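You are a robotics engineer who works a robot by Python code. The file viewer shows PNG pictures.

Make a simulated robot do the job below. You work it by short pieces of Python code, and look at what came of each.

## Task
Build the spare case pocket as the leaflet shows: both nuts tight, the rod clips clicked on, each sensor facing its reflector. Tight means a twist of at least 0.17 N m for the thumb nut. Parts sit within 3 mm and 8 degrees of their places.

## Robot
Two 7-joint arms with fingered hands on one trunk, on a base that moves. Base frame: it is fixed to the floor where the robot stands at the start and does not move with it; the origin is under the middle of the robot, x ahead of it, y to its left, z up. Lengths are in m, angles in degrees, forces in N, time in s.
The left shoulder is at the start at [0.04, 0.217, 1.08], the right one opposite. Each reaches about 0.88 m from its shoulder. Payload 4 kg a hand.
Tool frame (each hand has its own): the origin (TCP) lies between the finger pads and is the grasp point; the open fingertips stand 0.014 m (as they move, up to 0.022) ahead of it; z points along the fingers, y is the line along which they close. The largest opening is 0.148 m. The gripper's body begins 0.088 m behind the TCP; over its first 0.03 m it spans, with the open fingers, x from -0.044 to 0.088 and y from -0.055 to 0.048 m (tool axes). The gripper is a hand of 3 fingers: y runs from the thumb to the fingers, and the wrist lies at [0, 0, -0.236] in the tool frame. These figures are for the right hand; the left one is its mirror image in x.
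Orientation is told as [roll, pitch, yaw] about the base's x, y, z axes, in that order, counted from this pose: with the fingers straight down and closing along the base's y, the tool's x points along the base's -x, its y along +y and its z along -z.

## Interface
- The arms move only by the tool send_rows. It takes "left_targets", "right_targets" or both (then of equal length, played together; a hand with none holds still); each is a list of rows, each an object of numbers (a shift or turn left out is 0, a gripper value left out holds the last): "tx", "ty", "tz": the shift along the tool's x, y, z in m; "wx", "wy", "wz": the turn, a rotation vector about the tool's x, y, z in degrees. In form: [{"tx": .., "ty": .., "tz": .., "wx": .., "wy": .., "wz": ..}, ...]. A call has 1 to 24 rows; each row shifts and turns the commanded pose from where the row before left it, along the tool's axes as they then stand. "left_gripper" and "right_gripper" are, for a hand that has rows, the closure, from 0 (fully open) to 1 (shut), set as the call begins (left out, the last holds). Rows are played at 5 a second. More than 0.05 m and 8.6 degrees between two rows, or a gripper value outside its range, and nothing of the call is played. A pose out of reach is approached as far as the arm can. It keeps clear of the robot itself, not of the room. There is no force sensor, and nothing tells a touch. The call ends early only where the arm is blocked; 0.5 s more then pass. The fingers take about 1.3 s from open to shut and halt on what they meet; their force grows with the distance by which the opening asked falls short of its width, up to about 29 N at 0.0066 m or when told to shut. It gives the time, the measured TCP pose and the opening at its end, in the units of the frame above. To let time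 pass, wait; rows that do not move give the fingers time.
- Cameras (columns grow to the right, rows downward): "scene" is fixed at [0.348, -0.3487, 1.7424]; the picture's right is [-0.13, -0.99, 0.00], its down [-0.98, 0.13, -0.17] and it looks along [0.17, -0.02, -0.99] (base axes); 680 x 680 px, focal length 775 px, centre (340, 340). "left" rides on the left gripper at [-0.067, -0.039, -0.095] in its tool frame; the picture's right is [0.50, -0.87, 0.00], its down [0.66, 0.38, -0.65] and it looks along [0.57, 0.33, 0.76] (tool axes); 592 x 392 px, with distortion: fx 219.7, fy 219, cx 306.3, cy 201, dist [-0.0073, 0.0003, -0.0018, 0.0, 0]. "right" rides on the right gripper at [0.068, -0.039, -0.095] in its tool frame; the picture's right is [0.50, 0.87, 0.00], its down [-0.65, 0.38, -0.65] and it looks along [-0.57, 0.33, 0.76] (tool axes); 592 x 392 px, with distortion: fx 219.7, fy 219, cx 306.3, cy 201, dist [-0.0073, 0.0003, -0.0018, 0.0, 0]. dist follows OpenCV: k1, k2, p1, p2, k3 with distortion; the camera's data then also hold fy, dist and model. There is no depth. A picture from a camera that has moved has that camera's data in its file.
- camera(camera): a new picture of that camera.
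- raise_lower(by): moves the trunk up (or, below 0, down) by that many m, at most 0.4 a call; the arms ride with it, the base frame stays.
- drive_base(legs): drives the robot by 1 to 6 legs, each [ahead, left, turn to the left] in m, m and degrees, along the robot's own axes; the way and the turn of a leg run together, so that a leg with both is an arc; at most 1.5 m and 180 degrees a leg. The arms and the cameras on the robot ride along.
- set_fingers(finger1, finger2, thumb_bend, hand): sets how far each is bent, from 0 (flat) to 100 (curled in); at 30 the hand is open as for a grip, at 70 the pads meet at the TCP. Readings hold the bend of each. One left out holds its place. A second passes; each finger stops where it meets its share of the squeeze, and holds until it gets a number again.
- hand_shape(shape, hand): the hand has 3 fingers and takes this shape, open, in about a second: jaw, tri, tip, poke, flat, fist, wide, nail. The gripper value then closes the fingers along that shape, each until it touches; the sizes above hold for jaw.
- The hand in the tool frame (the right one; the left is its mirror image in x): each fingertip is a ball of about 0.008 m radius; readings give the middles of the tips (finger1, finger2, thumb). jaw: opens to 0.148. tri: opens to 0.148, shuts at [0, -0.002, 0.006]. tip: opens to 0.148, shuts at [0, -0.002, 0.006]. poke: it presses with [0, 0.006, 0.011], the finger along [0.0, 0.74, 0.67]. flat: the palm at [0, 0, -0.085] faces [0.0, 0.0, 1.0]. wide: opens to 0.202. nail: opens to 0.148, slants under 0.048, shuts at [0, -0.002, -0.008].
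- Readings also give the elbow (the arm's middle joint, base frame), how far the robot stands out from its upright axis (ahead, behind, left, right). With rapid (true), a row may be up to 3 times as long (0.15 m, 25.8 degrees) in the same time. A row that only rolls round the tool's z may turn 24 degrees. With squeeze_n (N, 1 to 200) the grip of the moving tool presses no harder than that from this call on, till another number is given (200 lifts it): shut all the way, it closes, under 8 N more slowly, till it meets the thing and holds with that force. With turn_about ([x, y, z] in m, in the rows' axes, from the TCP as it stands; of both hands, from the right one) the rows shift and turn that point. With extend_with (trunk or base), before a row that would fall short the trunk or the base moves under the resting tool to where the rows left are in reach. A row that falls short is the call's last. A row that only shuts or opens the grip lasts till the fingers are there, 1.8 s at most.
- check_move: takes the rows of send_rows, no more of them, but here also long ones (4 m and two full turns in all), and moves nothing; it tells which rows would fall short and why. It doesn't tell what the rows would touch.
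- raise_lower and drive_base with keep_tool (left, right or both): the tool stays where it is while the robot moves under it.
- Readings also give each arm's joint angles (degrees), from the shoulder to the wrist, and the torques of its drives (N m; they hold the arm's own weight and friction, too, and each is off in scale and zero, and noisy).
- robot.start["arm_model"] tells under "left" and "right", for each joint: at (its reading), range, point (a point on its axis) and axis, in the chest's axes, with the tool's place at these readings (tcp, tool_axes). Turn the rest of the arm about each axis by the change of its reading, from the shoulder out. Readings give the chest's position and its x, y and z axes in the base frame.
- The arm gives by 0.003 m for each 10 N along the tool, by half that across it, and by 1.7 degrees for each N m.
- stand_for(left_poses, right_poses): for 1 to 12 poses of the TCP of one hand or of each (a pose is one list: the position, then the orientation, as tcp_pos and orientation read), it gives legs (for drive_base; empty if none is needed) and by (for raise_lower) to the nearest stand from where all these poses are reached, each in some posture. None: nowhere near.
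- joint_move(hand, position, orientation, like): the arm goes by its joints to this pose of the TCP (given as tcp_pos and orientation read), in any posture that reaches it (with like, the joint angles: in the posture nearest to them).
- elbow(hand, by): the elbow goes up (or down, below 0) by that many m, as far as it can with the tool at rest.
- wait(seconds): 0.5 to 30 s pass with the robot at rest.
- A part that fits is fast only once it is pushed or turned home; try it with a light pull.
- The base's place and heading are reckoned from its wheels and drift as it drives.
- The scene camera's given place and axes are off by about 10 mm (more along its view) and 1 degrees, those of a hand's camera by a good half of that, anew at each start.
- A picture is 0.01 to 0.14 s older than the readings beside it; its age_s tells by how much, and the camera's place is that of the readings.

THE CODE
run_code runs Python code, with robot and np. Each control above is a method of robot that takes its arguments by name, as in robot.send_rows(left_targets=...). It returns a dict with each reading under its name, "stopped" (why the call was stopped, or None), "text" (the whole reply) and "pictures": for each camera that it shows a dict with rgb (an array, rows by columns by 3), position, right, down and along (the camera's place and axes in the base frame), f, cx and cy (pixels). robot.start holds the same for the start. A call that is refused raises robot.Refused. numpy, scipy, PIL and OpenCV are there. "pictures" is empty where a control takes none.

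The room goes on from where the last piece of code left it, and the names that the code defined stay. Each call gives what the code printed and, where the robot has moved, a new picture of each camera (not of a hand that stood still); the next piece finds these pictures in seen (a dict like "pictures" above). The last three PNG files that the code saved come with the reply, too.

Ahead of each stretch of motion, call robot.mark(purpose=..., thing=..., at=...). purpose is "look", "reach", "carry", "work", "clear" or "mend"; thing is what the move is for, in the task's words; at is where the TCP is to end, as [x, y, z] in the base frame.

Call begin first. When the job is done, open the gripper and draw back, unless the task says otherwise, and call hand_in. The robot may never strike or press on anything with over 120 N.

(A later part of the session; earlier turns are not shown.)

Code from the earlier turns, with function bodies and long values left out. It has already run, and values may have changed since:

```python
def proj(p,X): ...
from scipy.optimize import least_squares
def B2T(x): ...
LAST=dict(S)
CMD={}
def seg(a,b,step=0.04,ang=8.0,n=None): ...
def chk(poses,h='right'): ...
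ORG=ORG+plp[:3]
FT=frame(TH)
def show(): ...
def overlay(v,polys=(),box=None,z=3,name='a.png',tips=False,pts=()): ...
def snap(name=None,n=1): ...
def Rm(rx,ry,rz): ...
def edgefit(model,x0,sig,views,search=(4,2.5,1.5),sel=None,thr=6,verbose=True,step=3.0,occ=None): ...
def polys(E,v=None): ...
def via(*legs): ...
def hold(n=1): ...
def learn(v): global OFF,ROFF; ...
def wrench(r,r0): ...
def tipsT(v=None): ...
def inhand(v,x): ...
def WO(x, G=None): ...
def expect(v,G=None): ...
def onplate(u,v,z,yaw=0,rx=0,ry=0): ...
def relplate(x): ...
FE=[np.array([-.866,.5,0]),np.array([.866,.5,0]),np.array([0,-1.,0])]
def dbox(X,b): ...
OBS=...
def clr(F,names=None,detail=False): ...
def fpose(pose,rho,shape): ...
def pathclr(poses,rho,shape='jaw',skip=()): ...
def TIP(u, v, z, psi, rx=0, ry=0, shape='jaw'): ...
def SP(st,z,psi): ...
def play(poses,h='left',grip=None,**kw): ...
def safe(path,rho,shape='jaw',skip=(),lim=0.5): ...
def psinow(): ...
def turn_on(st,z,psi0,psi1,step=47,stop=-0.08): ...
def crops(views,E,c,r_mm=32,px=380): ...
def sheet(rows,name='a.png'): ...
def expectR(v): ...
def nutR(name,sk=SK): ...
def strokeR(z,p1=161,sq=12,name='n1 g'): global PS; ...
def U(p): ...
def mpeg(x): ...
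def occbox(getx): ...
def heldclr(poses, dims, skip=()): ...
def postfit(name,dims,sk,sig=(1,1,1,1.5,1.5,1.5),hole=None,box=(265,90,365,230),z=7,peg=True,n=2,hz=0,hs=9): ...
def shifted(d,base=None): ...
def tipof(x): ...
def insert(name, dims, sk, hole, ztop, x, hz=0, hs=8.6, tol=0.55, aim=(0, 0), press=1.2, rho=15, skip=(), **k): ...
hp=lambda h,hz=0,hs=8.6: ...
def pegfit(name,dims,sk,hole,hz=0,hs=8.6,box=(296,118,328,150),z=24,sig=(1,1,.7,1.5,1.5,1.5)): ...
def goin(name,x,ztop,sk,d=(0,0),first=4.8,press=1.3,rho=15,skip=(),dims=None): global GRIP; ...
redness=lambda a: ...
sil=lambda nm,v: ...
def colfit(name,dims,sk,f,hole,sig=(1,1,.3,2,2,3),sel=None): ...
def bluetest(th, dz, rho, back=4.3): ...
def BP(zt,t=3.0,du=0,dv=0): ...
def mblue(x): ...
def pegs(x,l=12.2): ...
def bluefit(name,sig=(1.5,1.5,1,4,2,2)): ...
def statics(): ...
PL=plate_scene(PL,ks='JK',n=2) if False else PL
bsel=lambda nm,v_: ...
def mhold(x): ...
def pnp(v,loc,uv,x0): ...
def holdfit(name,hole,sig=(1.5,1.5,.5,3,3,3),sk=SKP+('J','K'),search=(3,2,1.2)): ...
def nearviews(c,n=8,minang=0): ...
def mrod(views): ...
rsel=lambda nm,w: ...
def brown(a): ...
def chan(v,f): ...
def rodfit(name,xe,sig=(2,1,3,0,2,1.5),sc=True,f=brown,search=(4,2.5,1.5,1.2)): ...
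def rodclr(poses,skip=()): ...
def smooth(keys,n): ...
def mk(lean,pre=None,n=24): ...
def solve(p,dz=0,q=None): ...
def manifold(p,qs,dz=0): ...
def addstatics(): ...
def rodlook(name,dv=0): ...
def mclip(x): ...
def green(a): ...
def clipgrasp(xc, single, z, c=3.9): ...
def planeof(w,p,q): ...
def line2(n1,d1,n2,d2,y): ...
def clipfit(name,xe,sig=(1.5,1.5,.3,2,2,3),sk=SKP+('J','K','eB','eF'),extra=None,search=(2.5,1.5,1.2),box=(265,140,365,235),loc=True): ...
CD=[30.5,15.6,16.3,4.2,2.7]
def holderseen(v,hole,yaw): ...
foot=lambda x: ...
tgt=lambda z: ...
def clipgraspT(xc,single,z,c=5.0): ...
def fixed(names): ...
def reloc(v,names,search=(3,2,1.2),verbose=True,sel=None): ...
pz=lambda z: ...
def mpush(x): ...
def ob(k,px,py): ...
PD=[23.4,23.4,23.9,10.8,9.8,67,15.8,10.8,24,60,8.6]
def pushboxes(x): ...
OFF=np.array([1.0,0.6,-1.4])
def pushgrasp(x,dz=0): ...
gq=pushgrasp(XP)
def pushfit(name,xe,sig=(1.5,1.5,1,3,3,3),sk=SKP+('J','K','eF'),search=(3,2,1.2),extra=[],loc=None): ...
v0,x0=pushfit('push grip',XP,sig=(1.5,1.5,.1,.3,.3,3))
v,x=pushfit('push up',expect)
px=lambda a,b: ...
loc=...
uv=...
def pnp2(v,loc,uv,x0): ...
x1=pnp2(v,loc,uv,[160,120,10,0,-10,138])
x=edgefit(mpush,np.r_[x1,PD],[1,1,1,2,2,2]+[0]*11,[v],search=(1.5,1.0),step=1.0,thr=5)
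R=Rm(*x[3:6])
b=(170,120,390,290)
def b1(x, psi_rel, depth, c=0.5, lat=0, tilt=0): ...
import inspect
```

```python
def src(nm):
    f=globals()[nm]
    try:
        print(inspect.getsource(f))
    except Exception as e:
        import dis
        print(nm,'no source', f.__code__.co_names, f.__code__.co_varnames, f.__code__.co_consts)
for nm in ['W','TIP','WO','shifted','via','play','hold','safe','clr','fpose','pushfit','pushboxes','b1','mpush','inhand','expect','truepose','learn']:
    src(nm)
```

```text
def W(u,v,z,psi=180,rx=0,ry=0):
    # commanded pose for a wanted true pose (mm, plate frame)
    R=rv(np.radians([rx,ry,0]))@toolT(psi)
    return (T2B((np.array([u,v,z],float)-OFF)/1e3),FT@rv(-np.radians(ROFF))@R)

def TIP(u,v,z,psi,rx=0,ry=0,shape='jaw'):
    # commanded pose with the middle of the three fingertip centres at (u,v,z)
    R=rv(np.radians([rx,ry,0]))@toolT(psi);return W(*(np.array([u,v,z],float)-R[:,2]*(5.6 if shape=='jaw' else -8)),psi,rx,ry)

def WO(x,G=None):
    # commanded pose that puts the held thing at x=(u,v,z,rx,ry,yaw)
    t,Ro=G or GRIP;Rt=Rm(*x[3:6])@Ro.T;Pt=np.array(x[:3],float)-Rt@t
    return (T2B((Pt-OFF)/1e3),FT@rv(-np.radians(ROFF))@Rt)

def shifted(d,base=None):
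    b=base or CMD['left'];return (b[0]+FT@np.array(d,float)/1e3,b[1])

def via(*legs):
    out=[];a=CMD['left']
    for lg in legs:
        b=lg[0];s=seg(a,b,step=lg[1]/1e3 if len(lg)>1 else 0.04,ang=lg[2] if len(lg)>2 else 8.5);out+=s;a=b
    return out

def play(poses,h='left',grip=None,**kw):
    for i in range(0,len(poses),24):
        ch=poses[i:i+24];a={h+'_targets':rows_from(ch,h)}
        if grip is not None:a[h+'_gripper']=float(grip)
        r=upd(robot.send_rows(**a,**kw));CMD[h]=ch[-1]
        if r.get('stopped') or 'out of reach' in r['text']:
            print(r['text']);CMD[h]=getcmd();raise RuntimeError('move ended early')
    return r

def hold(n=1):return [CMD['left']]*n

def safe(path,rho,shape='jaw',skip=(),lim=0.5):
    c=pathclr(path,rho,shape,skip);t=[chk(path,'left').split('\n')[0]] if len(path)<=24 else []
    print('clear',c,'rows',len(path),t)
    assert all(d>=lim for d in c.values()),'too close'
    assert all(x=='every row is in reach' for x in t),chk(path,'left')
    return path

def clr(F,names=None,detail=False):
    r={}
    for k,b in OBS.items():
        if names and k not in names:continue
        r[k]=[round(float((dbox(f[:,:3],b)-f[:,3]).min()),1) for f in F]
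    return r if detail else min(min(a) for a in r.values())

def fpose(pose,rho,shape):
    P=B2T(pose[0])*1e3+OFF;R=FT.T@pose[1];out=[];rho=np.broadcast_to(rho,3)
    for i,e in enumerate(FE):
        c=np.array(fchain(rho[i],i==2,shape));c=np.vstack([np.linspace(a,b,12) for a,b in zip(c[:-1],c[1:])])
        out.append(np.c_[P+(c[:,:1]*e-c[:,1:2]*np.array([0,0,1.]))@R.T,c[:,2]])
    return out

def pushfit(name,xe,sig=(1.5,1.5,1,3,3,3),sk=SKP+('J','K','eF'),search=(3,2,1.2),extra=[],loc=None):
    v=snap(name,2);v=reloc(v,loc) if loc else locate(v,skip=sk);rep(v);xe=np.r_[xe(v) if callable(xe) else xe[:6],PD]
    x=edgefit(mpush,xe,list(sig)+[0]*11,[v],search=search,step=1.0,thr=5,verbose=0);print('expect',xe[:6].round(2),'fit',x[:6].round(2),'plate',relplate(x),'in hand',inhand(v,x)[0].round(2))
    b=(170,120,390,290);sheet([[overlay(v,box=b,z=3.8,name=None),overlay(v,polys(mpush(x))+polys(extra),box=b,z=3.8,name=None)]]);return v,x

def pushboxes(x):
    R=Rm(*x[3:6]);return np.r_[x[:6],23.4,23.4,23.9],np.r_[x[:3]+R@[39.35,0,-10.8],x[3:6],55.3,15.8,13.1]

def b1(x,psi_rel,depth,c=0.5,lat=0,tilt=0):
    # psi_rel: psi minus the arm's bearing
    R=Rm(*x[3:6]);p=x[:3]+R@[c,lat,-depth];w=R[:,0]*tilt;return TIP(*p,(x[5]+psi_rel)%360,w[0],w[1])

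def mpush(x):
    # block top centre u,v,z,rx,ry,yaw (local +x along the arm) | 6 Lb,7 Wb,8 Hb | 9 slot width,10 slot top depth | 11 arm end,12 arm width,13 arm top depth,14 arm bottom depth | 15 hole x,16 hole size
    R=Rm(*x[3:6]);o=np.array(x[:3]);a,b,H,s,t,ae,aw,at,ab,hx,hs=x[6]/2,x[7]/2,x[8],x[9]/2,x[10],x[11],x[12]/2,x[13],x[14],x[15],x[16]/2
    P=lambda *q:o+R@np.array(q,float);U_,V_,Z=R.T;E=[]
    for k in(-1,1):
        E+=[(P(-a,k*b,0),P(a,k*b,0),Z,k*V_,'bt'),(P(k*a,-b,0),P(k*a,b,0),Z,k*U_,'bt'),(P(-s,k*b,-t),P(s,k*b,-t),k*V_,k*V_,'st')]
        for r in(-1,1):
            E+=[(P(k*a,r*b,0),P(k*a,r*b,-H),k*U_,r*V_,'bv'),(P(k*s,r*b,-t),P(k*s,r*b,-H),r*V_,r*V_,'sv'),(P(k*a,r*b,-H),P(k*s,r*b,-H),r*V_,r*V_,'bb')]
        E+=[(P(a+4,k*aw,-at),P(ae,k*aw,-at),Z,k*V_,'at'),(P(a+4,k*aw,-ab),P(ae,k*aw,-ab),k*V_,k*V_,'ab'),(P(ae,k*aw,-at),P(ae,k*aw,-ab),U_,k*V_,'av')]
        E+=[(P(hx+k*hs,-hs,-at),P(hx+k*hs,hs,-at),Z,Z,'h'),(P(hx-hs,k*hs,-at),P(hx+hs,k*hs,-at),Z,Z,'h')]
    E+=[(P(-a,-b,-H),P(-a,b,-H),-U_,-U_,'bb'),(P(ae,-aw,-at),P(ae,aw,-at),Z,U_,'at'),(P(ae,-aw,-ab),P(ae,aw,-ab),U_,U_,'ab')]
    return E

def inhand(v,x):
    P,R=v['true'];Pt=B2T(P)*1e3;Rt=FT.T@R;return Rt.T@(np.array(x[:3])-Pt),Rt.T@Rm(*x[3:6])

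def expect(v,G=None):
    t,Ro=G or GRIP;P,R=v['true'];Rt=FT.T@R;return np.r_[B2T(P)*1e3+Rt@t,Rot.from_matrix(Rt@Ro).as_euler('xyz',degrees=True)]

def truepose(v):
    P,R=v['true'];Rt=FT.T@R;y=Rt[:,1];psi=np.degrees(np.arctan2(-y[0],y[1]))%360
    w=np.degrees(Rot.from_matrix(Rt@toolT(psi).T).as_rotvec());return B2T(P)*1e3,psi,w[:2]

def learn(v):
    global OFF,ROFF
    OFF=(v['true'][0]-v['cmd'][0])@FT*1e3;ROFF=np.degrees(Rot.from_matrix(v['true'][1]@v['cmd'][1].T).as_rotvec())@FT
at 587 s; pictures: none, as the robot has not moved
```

```python
np.set_printoptions(linewidth=200,suppress=True)
for k,b in OBS.items():
    print(k,np.round(relplate(b),1),np.round(b[6:],1))
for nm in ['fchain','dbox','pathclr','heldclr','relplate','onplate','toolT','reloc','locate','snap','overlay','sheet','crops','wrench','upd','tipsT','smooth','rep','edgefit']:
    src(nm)
print(FE)
v=snap('cur',1)
from PIL import Image
Image.fromarray(v['rgb']).resize((1184,784)).save('a.png')
```

```text
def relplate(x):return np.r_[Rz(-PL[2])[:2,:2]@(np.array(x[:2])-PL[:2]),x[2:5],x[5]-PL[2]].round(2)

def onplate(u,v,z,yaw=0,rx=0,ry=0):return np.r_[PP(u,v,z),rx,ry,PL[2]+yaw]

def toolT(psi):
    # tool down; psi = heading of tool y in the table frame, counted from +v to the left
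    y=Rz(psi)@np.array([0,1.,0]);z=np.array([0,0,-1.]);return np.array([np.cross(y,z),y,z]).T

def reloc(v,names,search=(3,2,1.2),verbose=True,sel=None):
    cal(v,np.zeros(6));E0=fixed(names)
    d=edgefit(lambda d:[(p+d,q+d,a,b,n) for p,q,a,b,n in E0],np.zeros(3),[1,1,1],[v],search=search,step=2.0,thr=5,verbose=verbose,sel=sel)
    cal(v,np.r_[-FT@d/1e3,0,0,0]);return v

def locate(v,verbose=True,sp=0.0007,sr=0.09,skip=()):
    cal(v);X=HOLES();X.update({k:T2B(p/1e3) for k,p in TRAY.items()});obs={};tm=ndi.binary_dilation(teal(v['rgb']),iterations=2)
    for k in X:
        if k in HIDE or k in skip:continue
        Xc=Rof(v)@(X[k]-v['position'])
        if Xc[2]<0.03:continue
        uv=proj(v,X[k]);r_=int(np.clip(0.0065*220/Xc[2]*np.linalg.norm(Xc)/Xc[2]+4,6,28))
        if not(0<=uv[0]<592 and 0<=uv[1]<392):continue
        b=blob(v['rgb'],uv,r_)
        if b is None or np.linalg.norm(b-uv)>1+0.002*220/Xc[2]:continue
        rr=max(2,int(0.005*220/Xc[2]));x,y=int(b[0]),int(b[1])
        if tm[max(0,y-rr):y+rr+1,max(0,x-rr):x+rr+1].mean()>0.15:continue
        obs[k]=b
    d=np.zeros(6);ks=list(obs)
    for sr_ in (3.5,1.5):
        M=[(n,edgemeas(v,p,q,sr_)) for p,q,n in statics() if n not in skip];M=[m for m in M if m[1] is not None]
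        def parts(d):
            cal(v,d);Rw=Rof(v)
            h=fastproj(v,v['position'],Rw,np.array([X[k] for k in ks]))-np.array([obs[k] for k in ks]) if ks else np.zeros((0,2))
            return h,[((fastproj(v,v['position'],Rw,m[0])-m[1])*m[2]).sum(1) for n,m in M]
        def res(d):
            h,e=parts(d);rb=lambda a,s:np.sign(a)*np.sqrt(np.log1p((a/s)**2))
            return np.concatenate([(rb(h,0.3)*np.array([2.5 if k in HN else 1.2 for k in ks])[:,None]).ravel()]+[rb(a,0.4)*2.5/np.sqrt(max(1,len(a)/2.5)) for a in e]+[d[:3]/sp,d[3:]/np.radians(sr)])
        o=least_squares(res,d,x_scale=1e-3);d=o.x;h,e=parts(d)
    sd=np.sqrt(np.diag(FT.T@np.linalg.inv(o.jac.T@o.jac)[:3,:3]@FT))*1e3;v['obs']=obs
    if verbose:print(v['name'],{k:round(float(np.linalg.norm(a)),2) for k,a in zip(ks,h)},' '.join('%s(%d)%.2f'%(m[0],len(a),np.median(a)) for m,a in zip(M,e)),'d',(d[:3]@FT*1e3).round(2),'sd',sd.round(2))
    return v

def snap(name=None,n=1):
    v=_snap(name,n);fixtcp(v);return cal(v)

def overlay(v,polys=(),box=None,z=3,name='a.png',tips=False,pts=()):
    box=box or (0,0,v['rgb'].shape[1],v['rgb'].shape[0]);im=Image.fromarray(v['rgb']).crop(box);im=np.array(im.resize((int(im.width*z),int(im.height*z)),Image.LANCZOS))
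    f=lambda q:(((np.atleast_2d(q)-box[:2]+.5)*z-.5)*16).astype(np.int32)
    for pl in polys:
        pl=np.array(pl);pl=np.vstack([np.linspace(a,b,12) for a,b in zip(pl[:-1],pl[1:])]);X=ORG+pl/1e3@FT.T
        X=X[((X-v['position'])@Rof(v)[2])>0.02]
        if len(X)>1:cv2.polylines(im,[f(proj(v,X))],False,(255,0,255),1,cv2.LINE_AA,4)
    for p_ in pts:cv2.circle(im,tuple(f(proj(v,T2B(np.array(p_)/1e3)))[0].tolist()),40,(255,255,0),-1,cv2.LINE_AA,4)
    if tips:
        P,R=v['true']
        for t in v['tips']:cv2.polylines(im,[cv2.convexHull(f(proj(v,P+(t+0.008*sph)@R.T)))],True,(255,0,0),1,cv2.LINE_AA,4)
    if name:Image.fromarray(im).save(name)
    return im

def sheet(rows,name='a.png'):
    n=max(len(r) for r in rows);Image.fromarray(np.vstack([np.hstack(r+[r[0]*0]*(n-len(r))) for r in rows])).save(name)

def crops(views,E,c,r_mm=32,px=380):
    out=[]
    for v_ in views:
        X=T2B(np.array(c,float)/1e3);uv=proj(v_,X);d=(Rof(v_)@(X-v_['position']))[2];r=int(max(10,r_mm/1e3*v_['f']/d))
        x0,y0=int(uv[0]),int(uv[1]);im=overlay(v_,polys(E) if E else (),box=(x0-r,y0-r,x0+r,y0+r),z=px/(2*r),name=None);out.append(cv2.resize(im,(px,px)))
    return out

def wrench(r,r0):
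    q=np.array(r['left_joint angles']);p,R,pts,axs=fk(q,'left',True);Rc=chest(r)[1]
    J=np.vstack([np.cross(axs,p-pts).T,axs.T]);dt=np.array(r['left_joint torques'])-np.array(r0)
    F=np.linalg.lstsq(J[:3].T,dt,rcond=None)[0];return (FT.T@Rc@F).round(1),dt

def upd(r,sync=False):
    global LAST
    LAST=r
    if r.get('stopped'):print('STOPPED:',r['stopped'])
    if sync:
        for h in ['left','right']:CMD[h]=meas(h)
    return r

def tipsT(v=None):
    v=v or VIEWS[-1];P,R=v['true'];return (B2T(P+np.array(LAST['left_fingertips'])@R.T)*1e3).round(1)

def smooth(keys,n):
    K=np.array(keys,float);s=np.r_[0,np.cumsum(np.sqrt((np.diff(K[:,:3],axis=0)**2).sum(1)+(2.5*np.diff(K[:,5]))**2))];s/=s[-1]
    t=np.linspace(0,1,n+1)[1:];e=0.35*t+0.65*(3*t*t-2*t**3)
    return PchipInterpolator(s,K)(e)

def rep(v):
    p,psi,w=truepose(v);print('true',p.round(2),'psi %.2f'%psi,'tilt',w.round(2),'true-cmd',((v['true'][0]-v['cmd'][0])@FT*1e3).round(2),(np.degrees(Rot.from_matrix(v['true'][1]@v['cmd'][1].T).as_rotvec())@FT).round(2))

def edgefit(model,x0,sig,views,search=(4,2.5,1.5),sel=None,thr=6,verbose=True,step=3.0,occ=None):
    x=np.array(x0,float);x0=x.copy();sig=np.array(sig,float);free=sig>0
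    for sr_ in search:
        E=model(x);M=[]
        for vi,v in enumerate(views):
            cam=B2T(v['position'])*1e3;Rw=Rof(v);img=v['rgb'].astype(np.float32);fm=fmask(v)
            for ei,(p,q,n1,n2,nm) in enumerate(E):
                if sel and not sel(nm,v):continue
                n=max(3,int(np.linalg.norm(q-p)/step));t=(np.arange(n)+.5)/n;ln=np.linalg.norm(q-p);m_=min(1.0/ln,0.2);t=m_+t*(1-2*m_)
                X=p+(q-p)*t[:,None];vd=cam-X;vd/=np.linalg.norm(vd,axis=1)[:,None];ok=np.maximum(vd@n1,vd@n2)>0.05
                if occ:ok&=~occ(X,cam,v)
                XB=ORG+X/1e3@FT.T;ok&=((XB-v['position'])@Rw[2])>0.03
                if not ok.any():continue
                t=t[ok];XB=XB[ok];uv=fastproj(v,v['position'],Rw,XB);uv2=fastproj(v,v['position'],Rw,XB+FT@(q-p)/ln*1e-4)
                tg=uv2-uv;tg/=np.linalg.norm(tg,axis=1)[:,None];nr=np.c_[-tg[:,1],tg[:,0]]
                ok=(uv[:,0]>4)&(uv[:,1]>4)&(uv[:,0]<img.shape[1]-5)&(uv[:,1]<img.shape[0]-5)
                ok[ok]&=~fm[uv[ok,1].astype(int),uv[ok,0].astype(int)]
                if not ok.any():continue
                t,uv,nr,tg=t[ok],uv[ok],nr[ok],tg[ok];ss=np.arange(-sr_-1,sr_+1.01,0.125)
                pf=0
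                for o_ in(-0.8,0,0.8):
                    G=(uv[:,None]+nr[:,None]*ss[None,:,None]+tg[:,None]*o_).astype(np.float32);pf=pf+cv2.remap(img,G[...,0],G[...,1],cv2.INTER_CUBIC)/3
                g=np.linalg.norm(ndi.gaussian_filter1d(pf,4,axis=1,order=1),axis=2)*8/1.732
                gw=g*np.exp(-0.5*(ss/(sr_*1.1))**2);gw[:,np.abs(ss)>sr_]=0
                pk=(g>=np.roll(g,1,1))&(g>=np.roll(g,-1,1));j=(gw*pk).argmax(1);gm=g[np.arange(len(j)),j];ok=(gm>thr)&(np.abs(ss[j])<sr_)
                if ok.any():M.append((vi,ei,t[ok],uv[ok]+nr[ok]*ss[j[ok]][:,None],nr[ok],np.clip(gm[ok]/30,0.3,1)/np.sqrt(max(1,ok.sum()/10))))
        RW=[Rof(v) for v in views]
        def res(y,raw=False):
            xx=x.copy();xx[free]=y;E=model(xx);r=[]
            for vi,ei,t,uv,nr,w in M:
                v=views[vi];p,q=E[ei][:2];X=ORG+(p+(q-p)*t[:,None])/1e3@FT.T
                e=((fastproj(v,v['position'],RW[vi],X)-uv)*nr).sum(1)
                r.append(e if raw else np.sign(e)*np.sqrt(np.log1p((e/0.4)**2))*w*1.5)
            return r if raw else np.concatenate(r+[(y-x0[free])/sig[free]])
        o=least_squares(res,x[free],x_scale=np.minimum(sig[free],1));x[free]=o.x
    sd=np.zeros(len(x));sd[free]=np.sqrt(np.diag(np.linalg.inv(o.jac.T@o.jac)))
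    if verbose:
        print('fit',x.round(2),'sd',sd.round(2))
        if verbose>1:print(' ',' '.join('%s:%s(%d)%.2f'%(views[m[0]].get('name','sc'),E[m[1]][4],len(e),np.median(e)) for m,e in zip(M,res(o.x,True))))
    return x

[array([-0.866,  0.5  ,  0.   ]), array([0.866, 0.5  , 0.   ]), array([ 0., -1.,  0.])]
at 587 s; pictures: a.png
```

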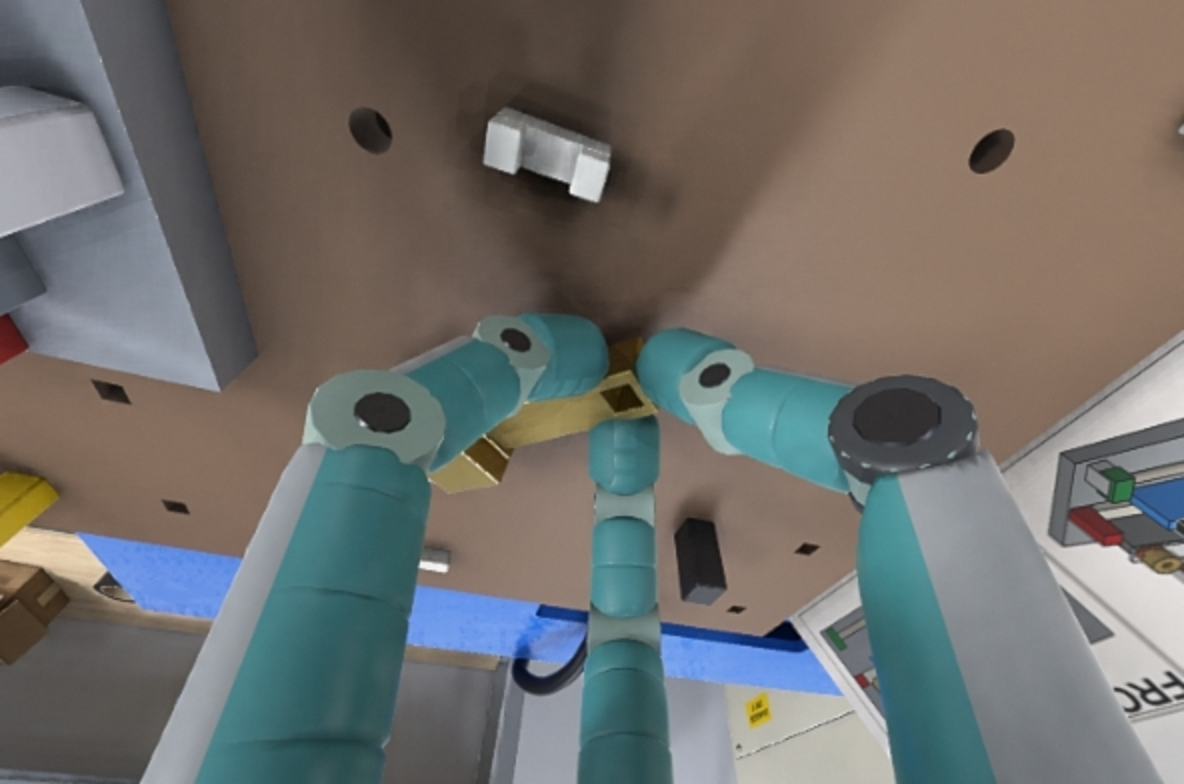

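```python
for k,b in OBS.items():
    print(k,np.round(relplate(b),1),np.round(b[6:],1))
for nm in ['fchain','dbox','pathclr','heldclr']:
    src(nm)
```

```text
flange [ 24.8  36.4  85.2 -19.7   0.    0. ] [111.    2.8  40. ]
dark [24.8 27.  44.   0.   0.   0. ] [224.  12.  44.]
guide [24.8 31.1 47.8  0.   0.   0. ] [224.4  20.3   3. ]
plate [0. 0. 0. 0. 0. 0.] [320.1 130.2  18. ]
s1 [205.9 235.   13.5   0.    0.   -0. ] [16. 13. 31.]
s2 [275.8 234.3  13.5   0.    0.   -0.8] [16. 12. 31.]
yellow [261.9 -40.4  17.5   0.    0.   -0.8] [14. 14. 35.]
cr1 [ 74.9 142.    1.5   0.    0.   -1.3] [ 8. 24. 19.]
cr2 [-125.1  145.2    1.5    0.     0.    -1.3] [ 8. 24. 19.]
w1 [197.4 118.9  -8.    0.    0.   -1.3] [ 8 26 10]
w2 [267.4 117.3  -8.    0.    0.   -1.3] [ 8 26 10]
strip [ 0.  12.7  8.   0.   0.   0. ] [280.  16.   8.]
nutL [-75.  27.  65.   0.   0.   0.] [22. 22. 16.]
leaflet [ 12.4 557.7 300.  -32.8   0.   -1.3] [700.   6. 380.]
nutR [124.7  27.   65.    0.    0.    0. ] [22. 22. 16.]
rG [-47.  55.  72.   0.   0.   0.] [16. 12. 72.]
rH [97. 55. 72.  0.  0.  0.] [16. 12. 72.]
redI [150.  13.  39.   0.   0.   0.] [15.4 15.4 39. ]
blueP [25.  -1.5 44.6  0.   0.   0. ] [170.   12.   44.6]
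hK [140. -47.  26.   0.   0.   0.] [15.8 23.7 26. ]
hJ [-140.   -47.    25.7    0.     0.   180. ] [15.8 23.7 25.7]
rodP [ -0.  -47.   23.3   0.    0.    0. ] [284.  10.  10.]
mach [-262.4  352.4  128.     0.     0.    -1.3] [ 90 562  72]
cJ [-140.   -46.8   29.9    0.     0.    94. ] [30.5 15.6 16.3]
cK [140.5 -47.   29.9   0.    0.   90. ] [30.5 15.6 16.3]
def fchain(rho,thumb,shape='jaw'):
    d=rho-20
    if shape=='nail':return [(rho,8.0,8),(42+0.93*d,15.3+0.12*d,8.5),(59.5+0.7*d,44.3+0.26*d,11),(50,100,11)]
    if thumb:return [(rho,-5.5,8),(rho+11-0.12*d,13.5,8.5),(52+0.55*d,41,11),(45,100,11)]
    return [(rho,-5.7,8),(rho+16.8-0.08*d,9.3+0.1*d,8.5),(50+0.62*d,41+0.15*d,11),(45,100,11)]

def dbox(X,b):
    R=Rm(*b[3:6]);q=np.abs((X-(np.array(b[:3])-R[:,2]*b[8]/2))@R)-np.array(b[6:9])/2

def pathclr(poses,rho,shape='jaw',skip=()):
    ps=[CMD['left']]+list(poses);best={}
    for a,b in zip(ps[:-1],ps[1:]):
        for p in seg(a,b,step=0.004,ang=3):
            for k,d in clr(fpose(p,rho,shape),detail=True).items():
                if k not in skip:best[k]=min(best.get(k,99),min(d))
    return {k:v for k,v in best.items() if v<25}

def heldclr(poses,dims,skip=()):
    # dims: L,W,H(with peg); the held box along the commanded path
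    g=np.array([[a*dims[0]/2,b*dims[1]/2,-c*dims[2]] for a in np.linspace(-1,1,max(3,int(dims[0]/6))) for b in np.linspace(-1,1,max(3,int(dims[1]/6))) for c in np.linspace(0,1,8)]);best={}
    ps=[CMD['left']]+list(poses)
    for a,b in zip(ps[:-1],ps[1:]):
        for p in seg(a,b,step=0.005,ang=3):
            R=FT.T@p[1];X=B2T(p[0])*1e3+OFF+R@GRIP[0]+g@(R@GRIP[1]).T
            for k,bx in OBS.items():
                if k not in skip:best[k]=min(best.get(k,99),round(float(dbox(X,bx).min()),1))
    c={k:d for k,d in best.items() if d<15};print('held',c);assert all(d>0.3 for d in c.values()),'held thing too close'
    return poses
at 587 s; pictures: none, as the robot has not moved
```

```python
xf=np.r_[162.4,118.2,6.55,0,0,137.7,PD]
OBS['pB'],OBS['pA']=pushboxes(xf)
print('cmd',(B2T(CMD['left'][0])*1e3).round(1),'gq',(B2T(gq[0])*1e3).round(1))
g2=b1(xf,150,6,c=2.5)
hov=shifted([0,0,24],g2)
up=shifted([0,0,20],gq)
c0=CMD['left'];CMD['left']=gq
p2=via((shifted([0,0,8],gq),8),(up,12),(hov,12,8.5))
print(len(p2),pathclr(p2,24,skip=()),pathclr(p2[2:],30))
CMD['left']=c0
p1=via((gq,4))
print(chk(p1+p2+via((g2,50))[:0],'left'))
print(chk([hov,g2],'left'))
print(LAST['left_joint angles'])
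```

```text
cmd [114.1 160.2  11. ] gq [114.1 160.2  -1. ]
10 {'cr1': 23.7, 'pB': 3.8, 'pA': 4.6} {'cr1': 24.4, 'pB': 4.0, 'pA': 9.4}
every row is in reach
left fingertips at the last pose, as now bent (base frame): [[0.516, -0.455, 0.762], [0.542, -0.459, 0.762], [0.532, -0.438, 0.763]]
every row is in reach
left fingertips at the last pose, as now bent (base frame): [[0.516, -0.455, 0.738], [0.542, -0.459, 0.738], [0.532, -0.438, 0.739]]
[58.9, 50.7, -98.9, 76.6, -121.4, 62.7, 91.5]
at 587 s; pictures: scene
```

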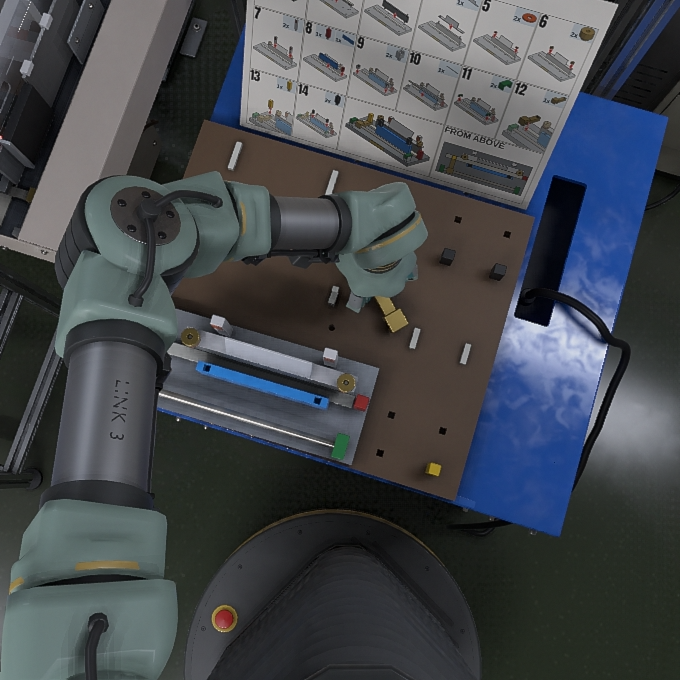

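```python
robot.mark(purpose='mend',thing='pusher',at=[float(a) for a in gq[0]])
play(via((gq,4)))
play(hold(1),grip=0.78)
robot.mark(purpose='mend',thing='pusher',at=[float(a) for a in hov[0]])
p2=via((shifted([0,0,8],gq),8),(up,12))
play(p2)
play(via((hov,12,8.5)),grip=0.70)
print(LAST['left_joint angles']);show()
v,x=pushfit('pb1',xf,sig=(3,3,0.3,0.5,0.5,4),search=(5,3,1.5))
```

```text
[56.3, 50.2, -92.2, 89.0, -133.9, 73.4, 160.1]
shape jaw w 0.0451 bend [58.0, 58.0, 58.0] tips [[-26.0, 14.4, 5.8], [25.6, 15.0, 5.8], [-0.2, -30.3, 6.1]]
pb1 {'t3': 0.77, 't6': 0.41, 't9': 0.03} eR(3)-0.02 eB(11)-0.00 d [0.26 0.18 0.39] sd [0.08 0.05 0.26]
true [160.37 118.44  31.19] psi 287.75 tilt [0.15 0.21] true-cmd [ 0.77 -0.06  0.04] [0.04 0.27 0.11]
expect [162.4  118.2    6.55   0.     0.   137.7 ] fit [159.9  120.16   6.28  -0.33  -0.1  138.01] plate [162.59 132.84   6.28  -0.33  -0.1  136.7 ] in hand [ 1.69  0.15 24.92]
at 593 s; pictures: scene, left, a.png
```

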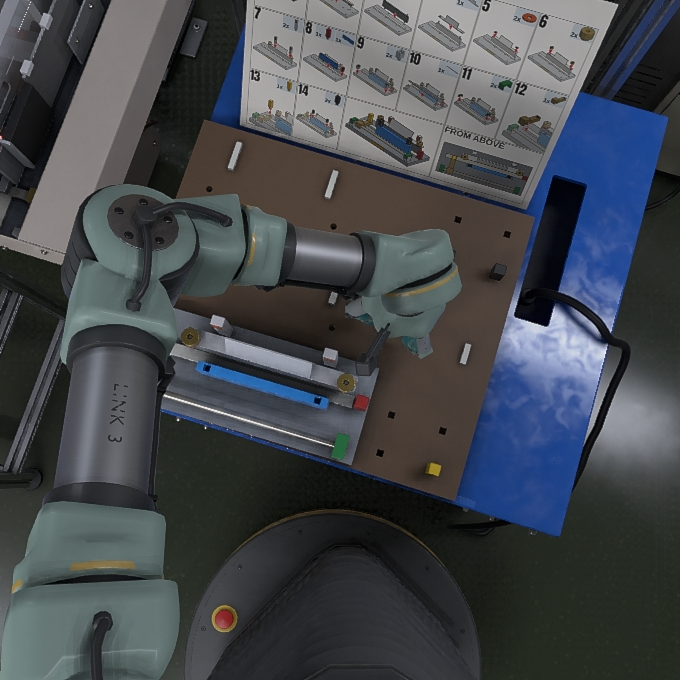

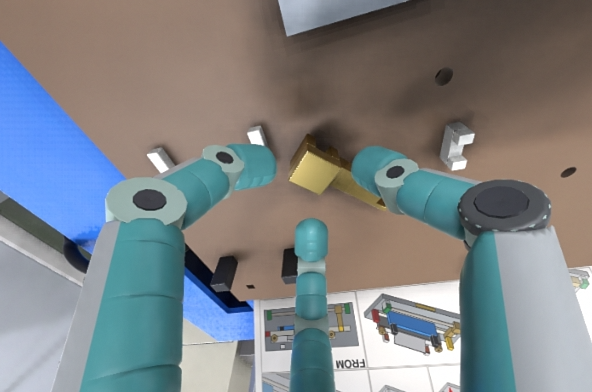

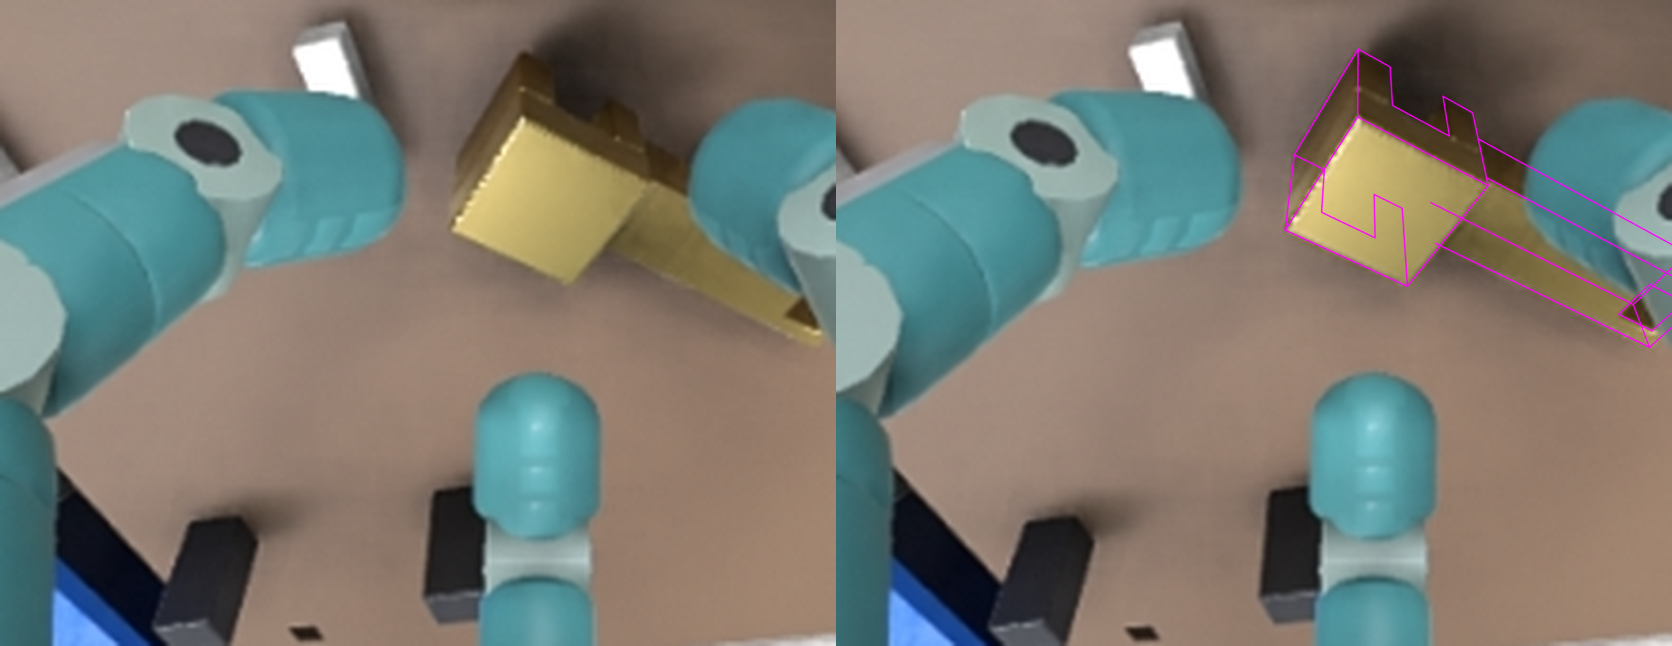

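```python
learn(v);xf=np.r_[x[0],x[1],6.5,0,0,x[5],PD];OBS['pB'],OBS['pA']=pushboxes(xf)
gq=b1(xf,150,6,c=3.5)
p=safe(via((shifted([0,0,12],gq),12),(gq,6)),30)
robot.mark(purpose='reach',thing='pusher',at=[float(a) for a in gq[0]])
play(p);T0=LAST['left_joint torques']
play(hold(1),grip=1.0,squeeze_n=15);show()
v,x=pushfit('pb2',xf,sig=(1.5,1.5,0.5,1.5,1.5,3))
print(tipsT(v))
```

```text
clear {'w1': 6.2, 'pB': 6.8, 'pA': 10.7} rows 4 ['every row is in reach']
shape jaw w 0.0264 bend [63.0, 64.0, 62.0] tips [[-18.2, 9.6, 6.5], [16.0, 10.1, 4.1], [-0.2, -21.1, 6.1]]
pb2 {'t3': 0.28, 't6': 0.09} eB(6)-0.00 d [ 0.13  0.5  -0.54] sd [0.19 0.03 0.27]
true [158.02 123.54   6.09] psi 287.82 tilt [ 0.24 -0.27] true-cmd [1.49 0.97 0.04] [ 0.28 -0.01 -0.08]
expect [159.9  120.16   6.5    0.     0.   138.01] fit [159.7  121.09   6.17  -1.62  -0.41 139.37] plate [162.42 133.77   6.17  -1.62  -0.41 138.06] in hand [-2.85  0.86 -0.08]
[[172.8 109.2  -0.4]
 [162.8 141.9   2.1]
 [138.  116.9  -0.1]]
at 596 s; pictures: scene, left, a.png
```

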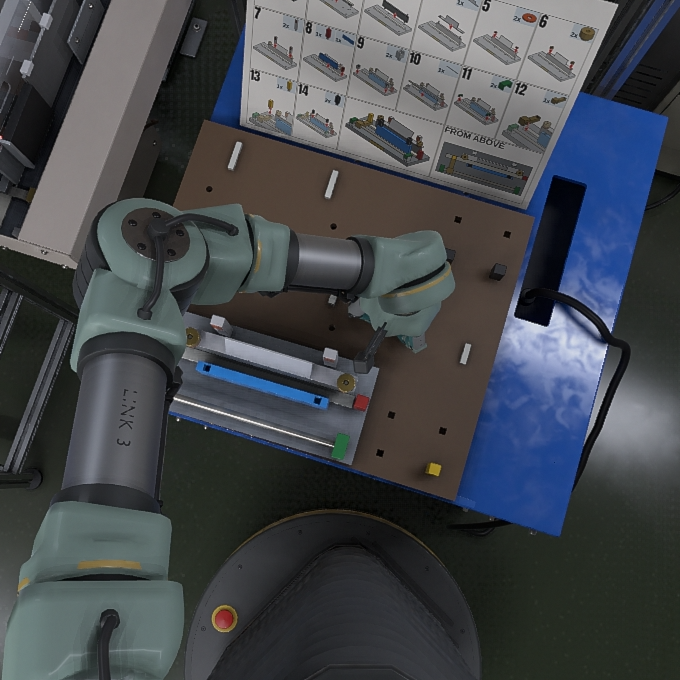

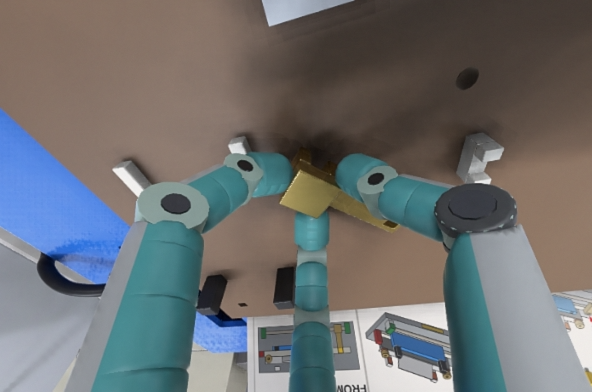

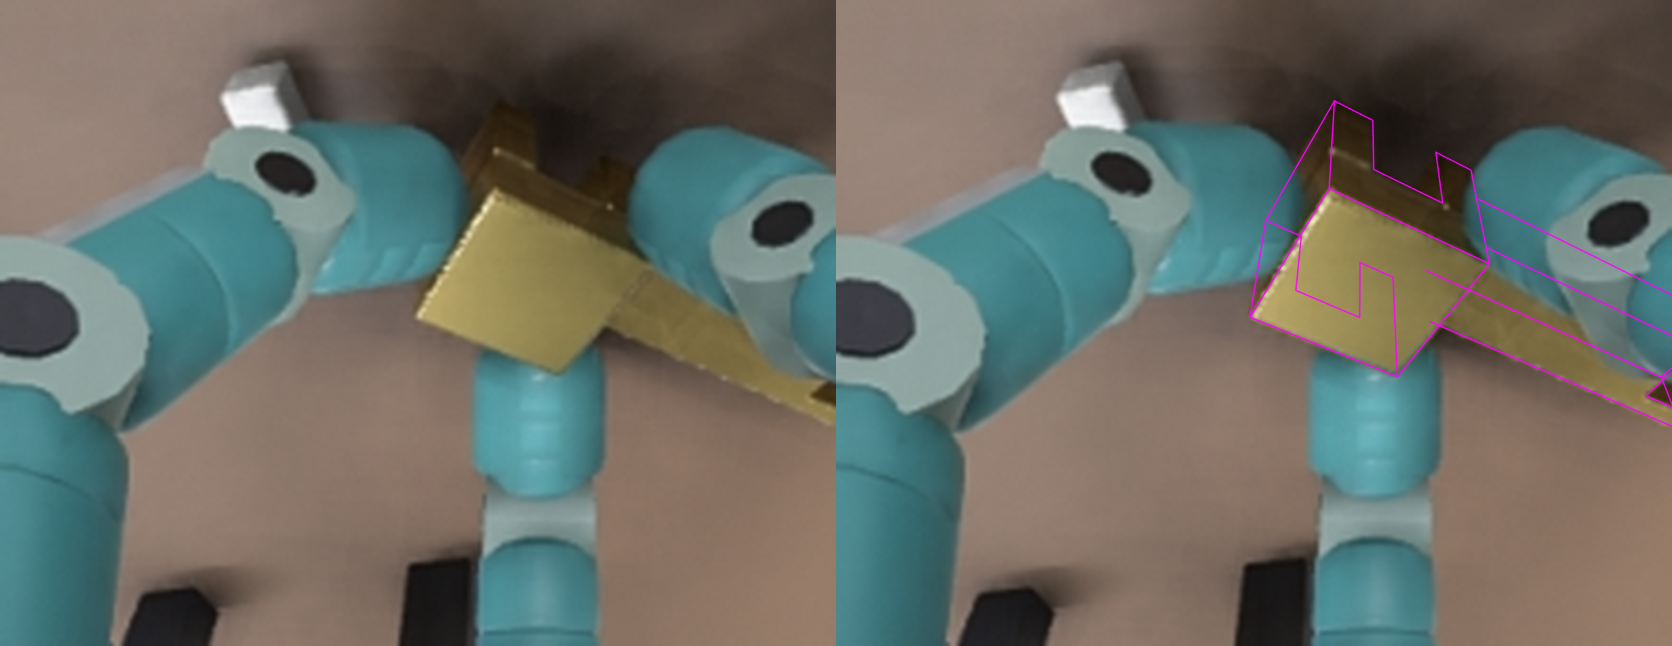

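```python
GRIP=inhand(v,x);G0=GRIP
OBS.pop('pB');OBS.pop('pA')
tgt=shifted([0,0,24])
robot.mark(purpose='carry',thing='pusher',at=[float(a) for a in tgt[0]])
play(via((shifted([0,0,8]),4),(tgt,8)));show()
v,x=pushfit('pb3',expect,sig=(1,1,1,3,3,2))
print(tipsT(v),wrench(LAST,T0)[0])
```

```text
shape jaw w 0.0264 bend [64.0, 65.0, 62.0] tips [[-15.9, 10.2, 4.9], [16.0, 8.7, 4.8], [-0.2, -21.1, 6.1]]
pb3 {'t3': 0.17, 't6': 0.18, 't9': 0.1} eB(7)-0.00 d [ 0.73 -0.2   0.37] sd [0.17 0.06 0.25]
true [157.34 122.6   30.54] psi 287.90 tilt [ 0.23 -0.21] true-cmd [0.82 0.03 0.48] [ 0.27  0.06 -0.  ]
expect [159.03 120.15  30.61  -1.57  -0.45 139.45] fit [158.13 120.98  31.39  -2.08   2.19 139.66] plate [160.84 133.7   31.39  -2.08   2.19 138.35] in hand [-1.78  0.26 -0.86]
[[172.  110.6  25.6]
 [160.7 140.5  25.8]
 [137.3 115.9  24.3]] [-2.  -0.7  6.3]
at 597 s; pictures: scene, left, a.png
```

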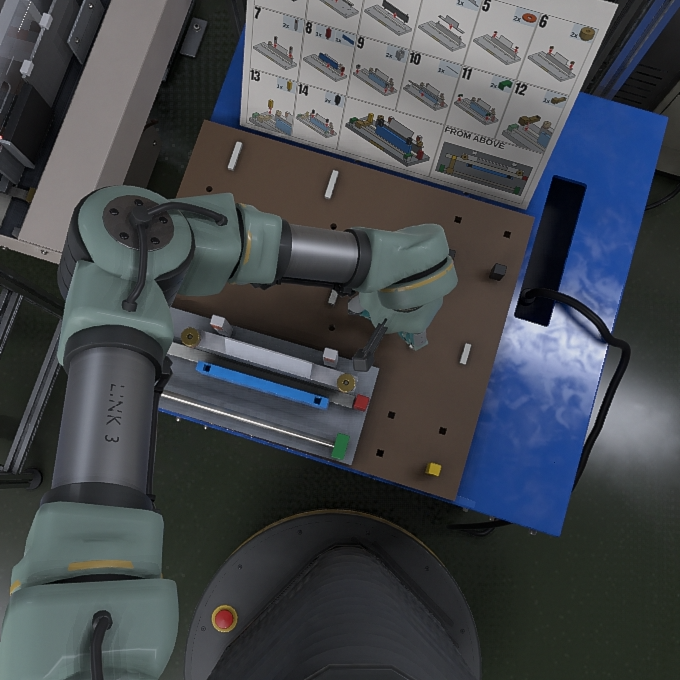

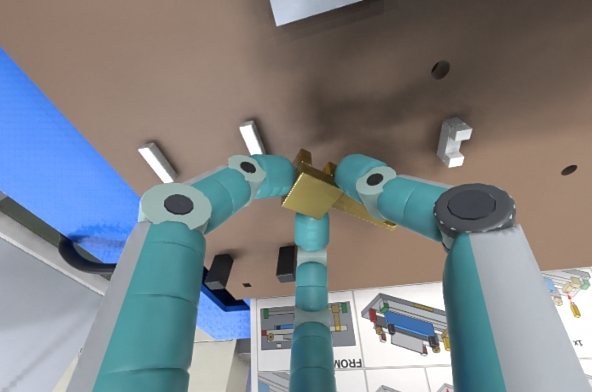

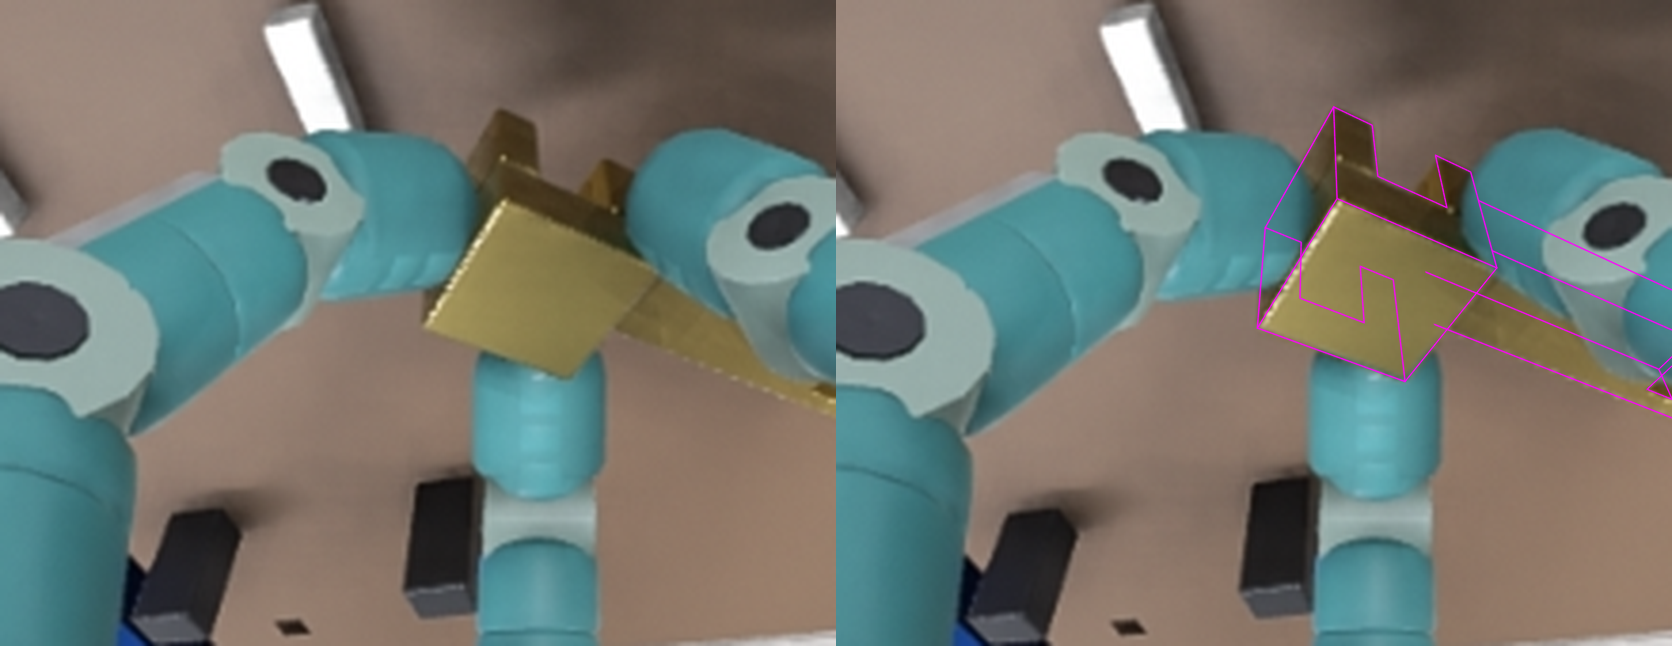

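```python
GRIP=inhand(v,x)
def pushclr(poses,droop=0):
    g=[[a,b,-c] for a in(-11.7,0,11.7) for b in(-11.7,0,11.7) for c in (0,9.8)]+[[a,b,-c] for a in(-11.7,-5.4,5.4,11.7) for b in(-11.7,0,11.7) for c in (17,23.9)]+[[a,b,-c-droop*a/67] for a in np.linspace(15,67,14) for b in(-7.9,0,7.9) for c in(10.8,17,24)]
    g=np.array(g);best={};ps=[CMD['left']]+list(poses)
    for a,b in zip(ps[:-1],ps[1:]):
        for p in seg(a,b,step=0.004,ang=3):
            R=FT.T@p[1];X=B2T(p[0])*1e3+OFF+R@GRIP[0]+g@(R@GRIP[1]).T
            for k,bx in OBS.items():best[k]=min(best.get(k,99),round(float(dbox(X,bx).min()),1))
    return {k:d for k,d in best.items() if d<25}
x0=x[:6].copy()
h1=onplate(-102.5,-48,57,90)
keys=[x0,np.r_[150,112,85,-1,1,136],np.r_[110,85,128,0,0,127],np.r_[-20,-10,130,0,0,104],np.r_[-92,-66,112,0,0,93],np.r_[h1[0]-1,h1[1]-3,82,0,0,h1[5]],h1]
path=[WO(k) for k in smooth(keys,22)]
print(pushclr(path,8),pushclr(path,0));safe(path,21)
print(chk([WO(onplate(-101.5,-47,32.5,90))],'left'))
print(np.round([np.linalg.norm(b[0]-a[0])*1e3 for a,b in zip([CMD['left']]+path[:-1],path)],0))
```

```text
{'flange': 15.0, 'dark': 7.4, 'guide': 8.1, 'plate': 24.9, 'w1': 24.7, 'strip': 16.9, 'nutL': 6.8, 'rG': 22.1, 'hJ': 19.4, 'rodP': 9.7, 'cJ': 17.4} {'flange': 19.6, 'dark': 7.4, 'guide': 7.3, 'w1': 24.7, 'strip': 24.9, 'nutL': 8.5, 'hJ': 19.4, 'rodP': 9.7, 'cJ': 17.4}
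clear {'blueP': 22.5, 'hJ': 20.7, 'rodP': 19.7, 'cJ': 17.4} rows 22 ['every row is in reach']
every row is in reach
left fingertips at the last pose, as now bent (base frame): [[0.459, -0.129, 0.761], [0.478, -0.155, 0.762], [0.493, -0.125, 0.762]]
[10. 13. 15. 16. 19. 24. 22. 20. 23. 25. 26. 27. 26. 25. 27. 26. 20. 13. 18. 16. 12.  9.]
at 597 s; pictures: scene
```

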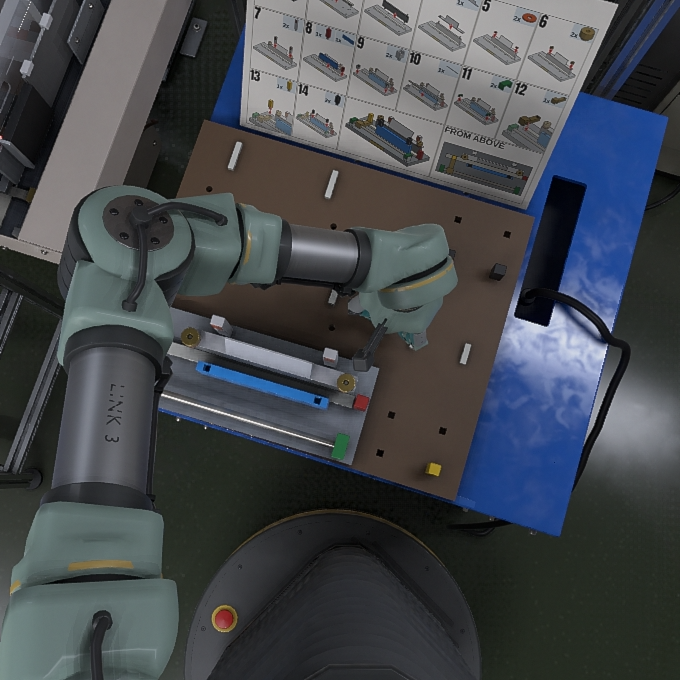

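```python
h1=onplate(-105,-48,60,90)
keys=[x0,np.r_[150,112,85,-1,1,136],np.r_[110,85,128,0,0,127],np.r_[-20,-12,131,0,0,104],np.r_[-96,-67,114,0,0,93],np.r_[h1[0]-1.5,h1[1]-3,84,0,0,h1[5]],h1]
path=[WO(k) for k in smooth(keys,23)]
print(pushclr(path,8));safe(path,21)
robot.mark(purpose='carry',thing='pusher',at=[float(a) for a in path[-1][0]])
play(path);show();print(LAST['left_joint angles'])
v,x=pushfit('pb4',expect,sig=(1,1,1,3,3,2))
```

```text
{'flange': 16.2, 'dark': 9.8, 'guide': 10.2, 'w1': 24.6, 'strip': 19.9, 'nutL': 10.6, 'rG': 24.2, 'hJ': 18.6, 'rodP': 12.7, 'cJ': 15.9}
clear {'hJ': 22.5, 'rodP': 22.6, 'cJ': 18.9} rows 23 ['every row is in reach']
shape jaw w 0.0257 bend [65.0, 65.0, 62.0] tips [[-14.2, 7.5, 5.7], [16.8, 7.0, 4.8], [-0.3, -20.5, 5.1]]
[46.6, 90.8, -112.5, 121.2, -154.6, 45.8, 133.4]
pb4 {'t1': 0.25, 't2': 0.2, 't4': 0.21, 't5': 0.52, 't9': 0.45} eR(8)0.00 eB(10)0.02 eL(32)-0.00 d [-0.24  0.24 -0.32] sd [0.09 0.32 0.29]
true [-103.57  -65.22   58.2 ] psi 239.61 tilt [2.2  1.48] true-cmd [ 0.05 -0.24 -0.94] [ 0.1  -0.07  0.19]
expect [-104.22  -66.92   59.01   -0.34   -0.06   91.38] fit [-103.88  -64.51   58.39    1.26    2.47   88.73] plate [-105.33  -45.76   58.39    1.26    2.47   87.42] in hand [ 0.46 -0.64 -0.15]
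at 602 s; pictures: scene, left, a.png
```

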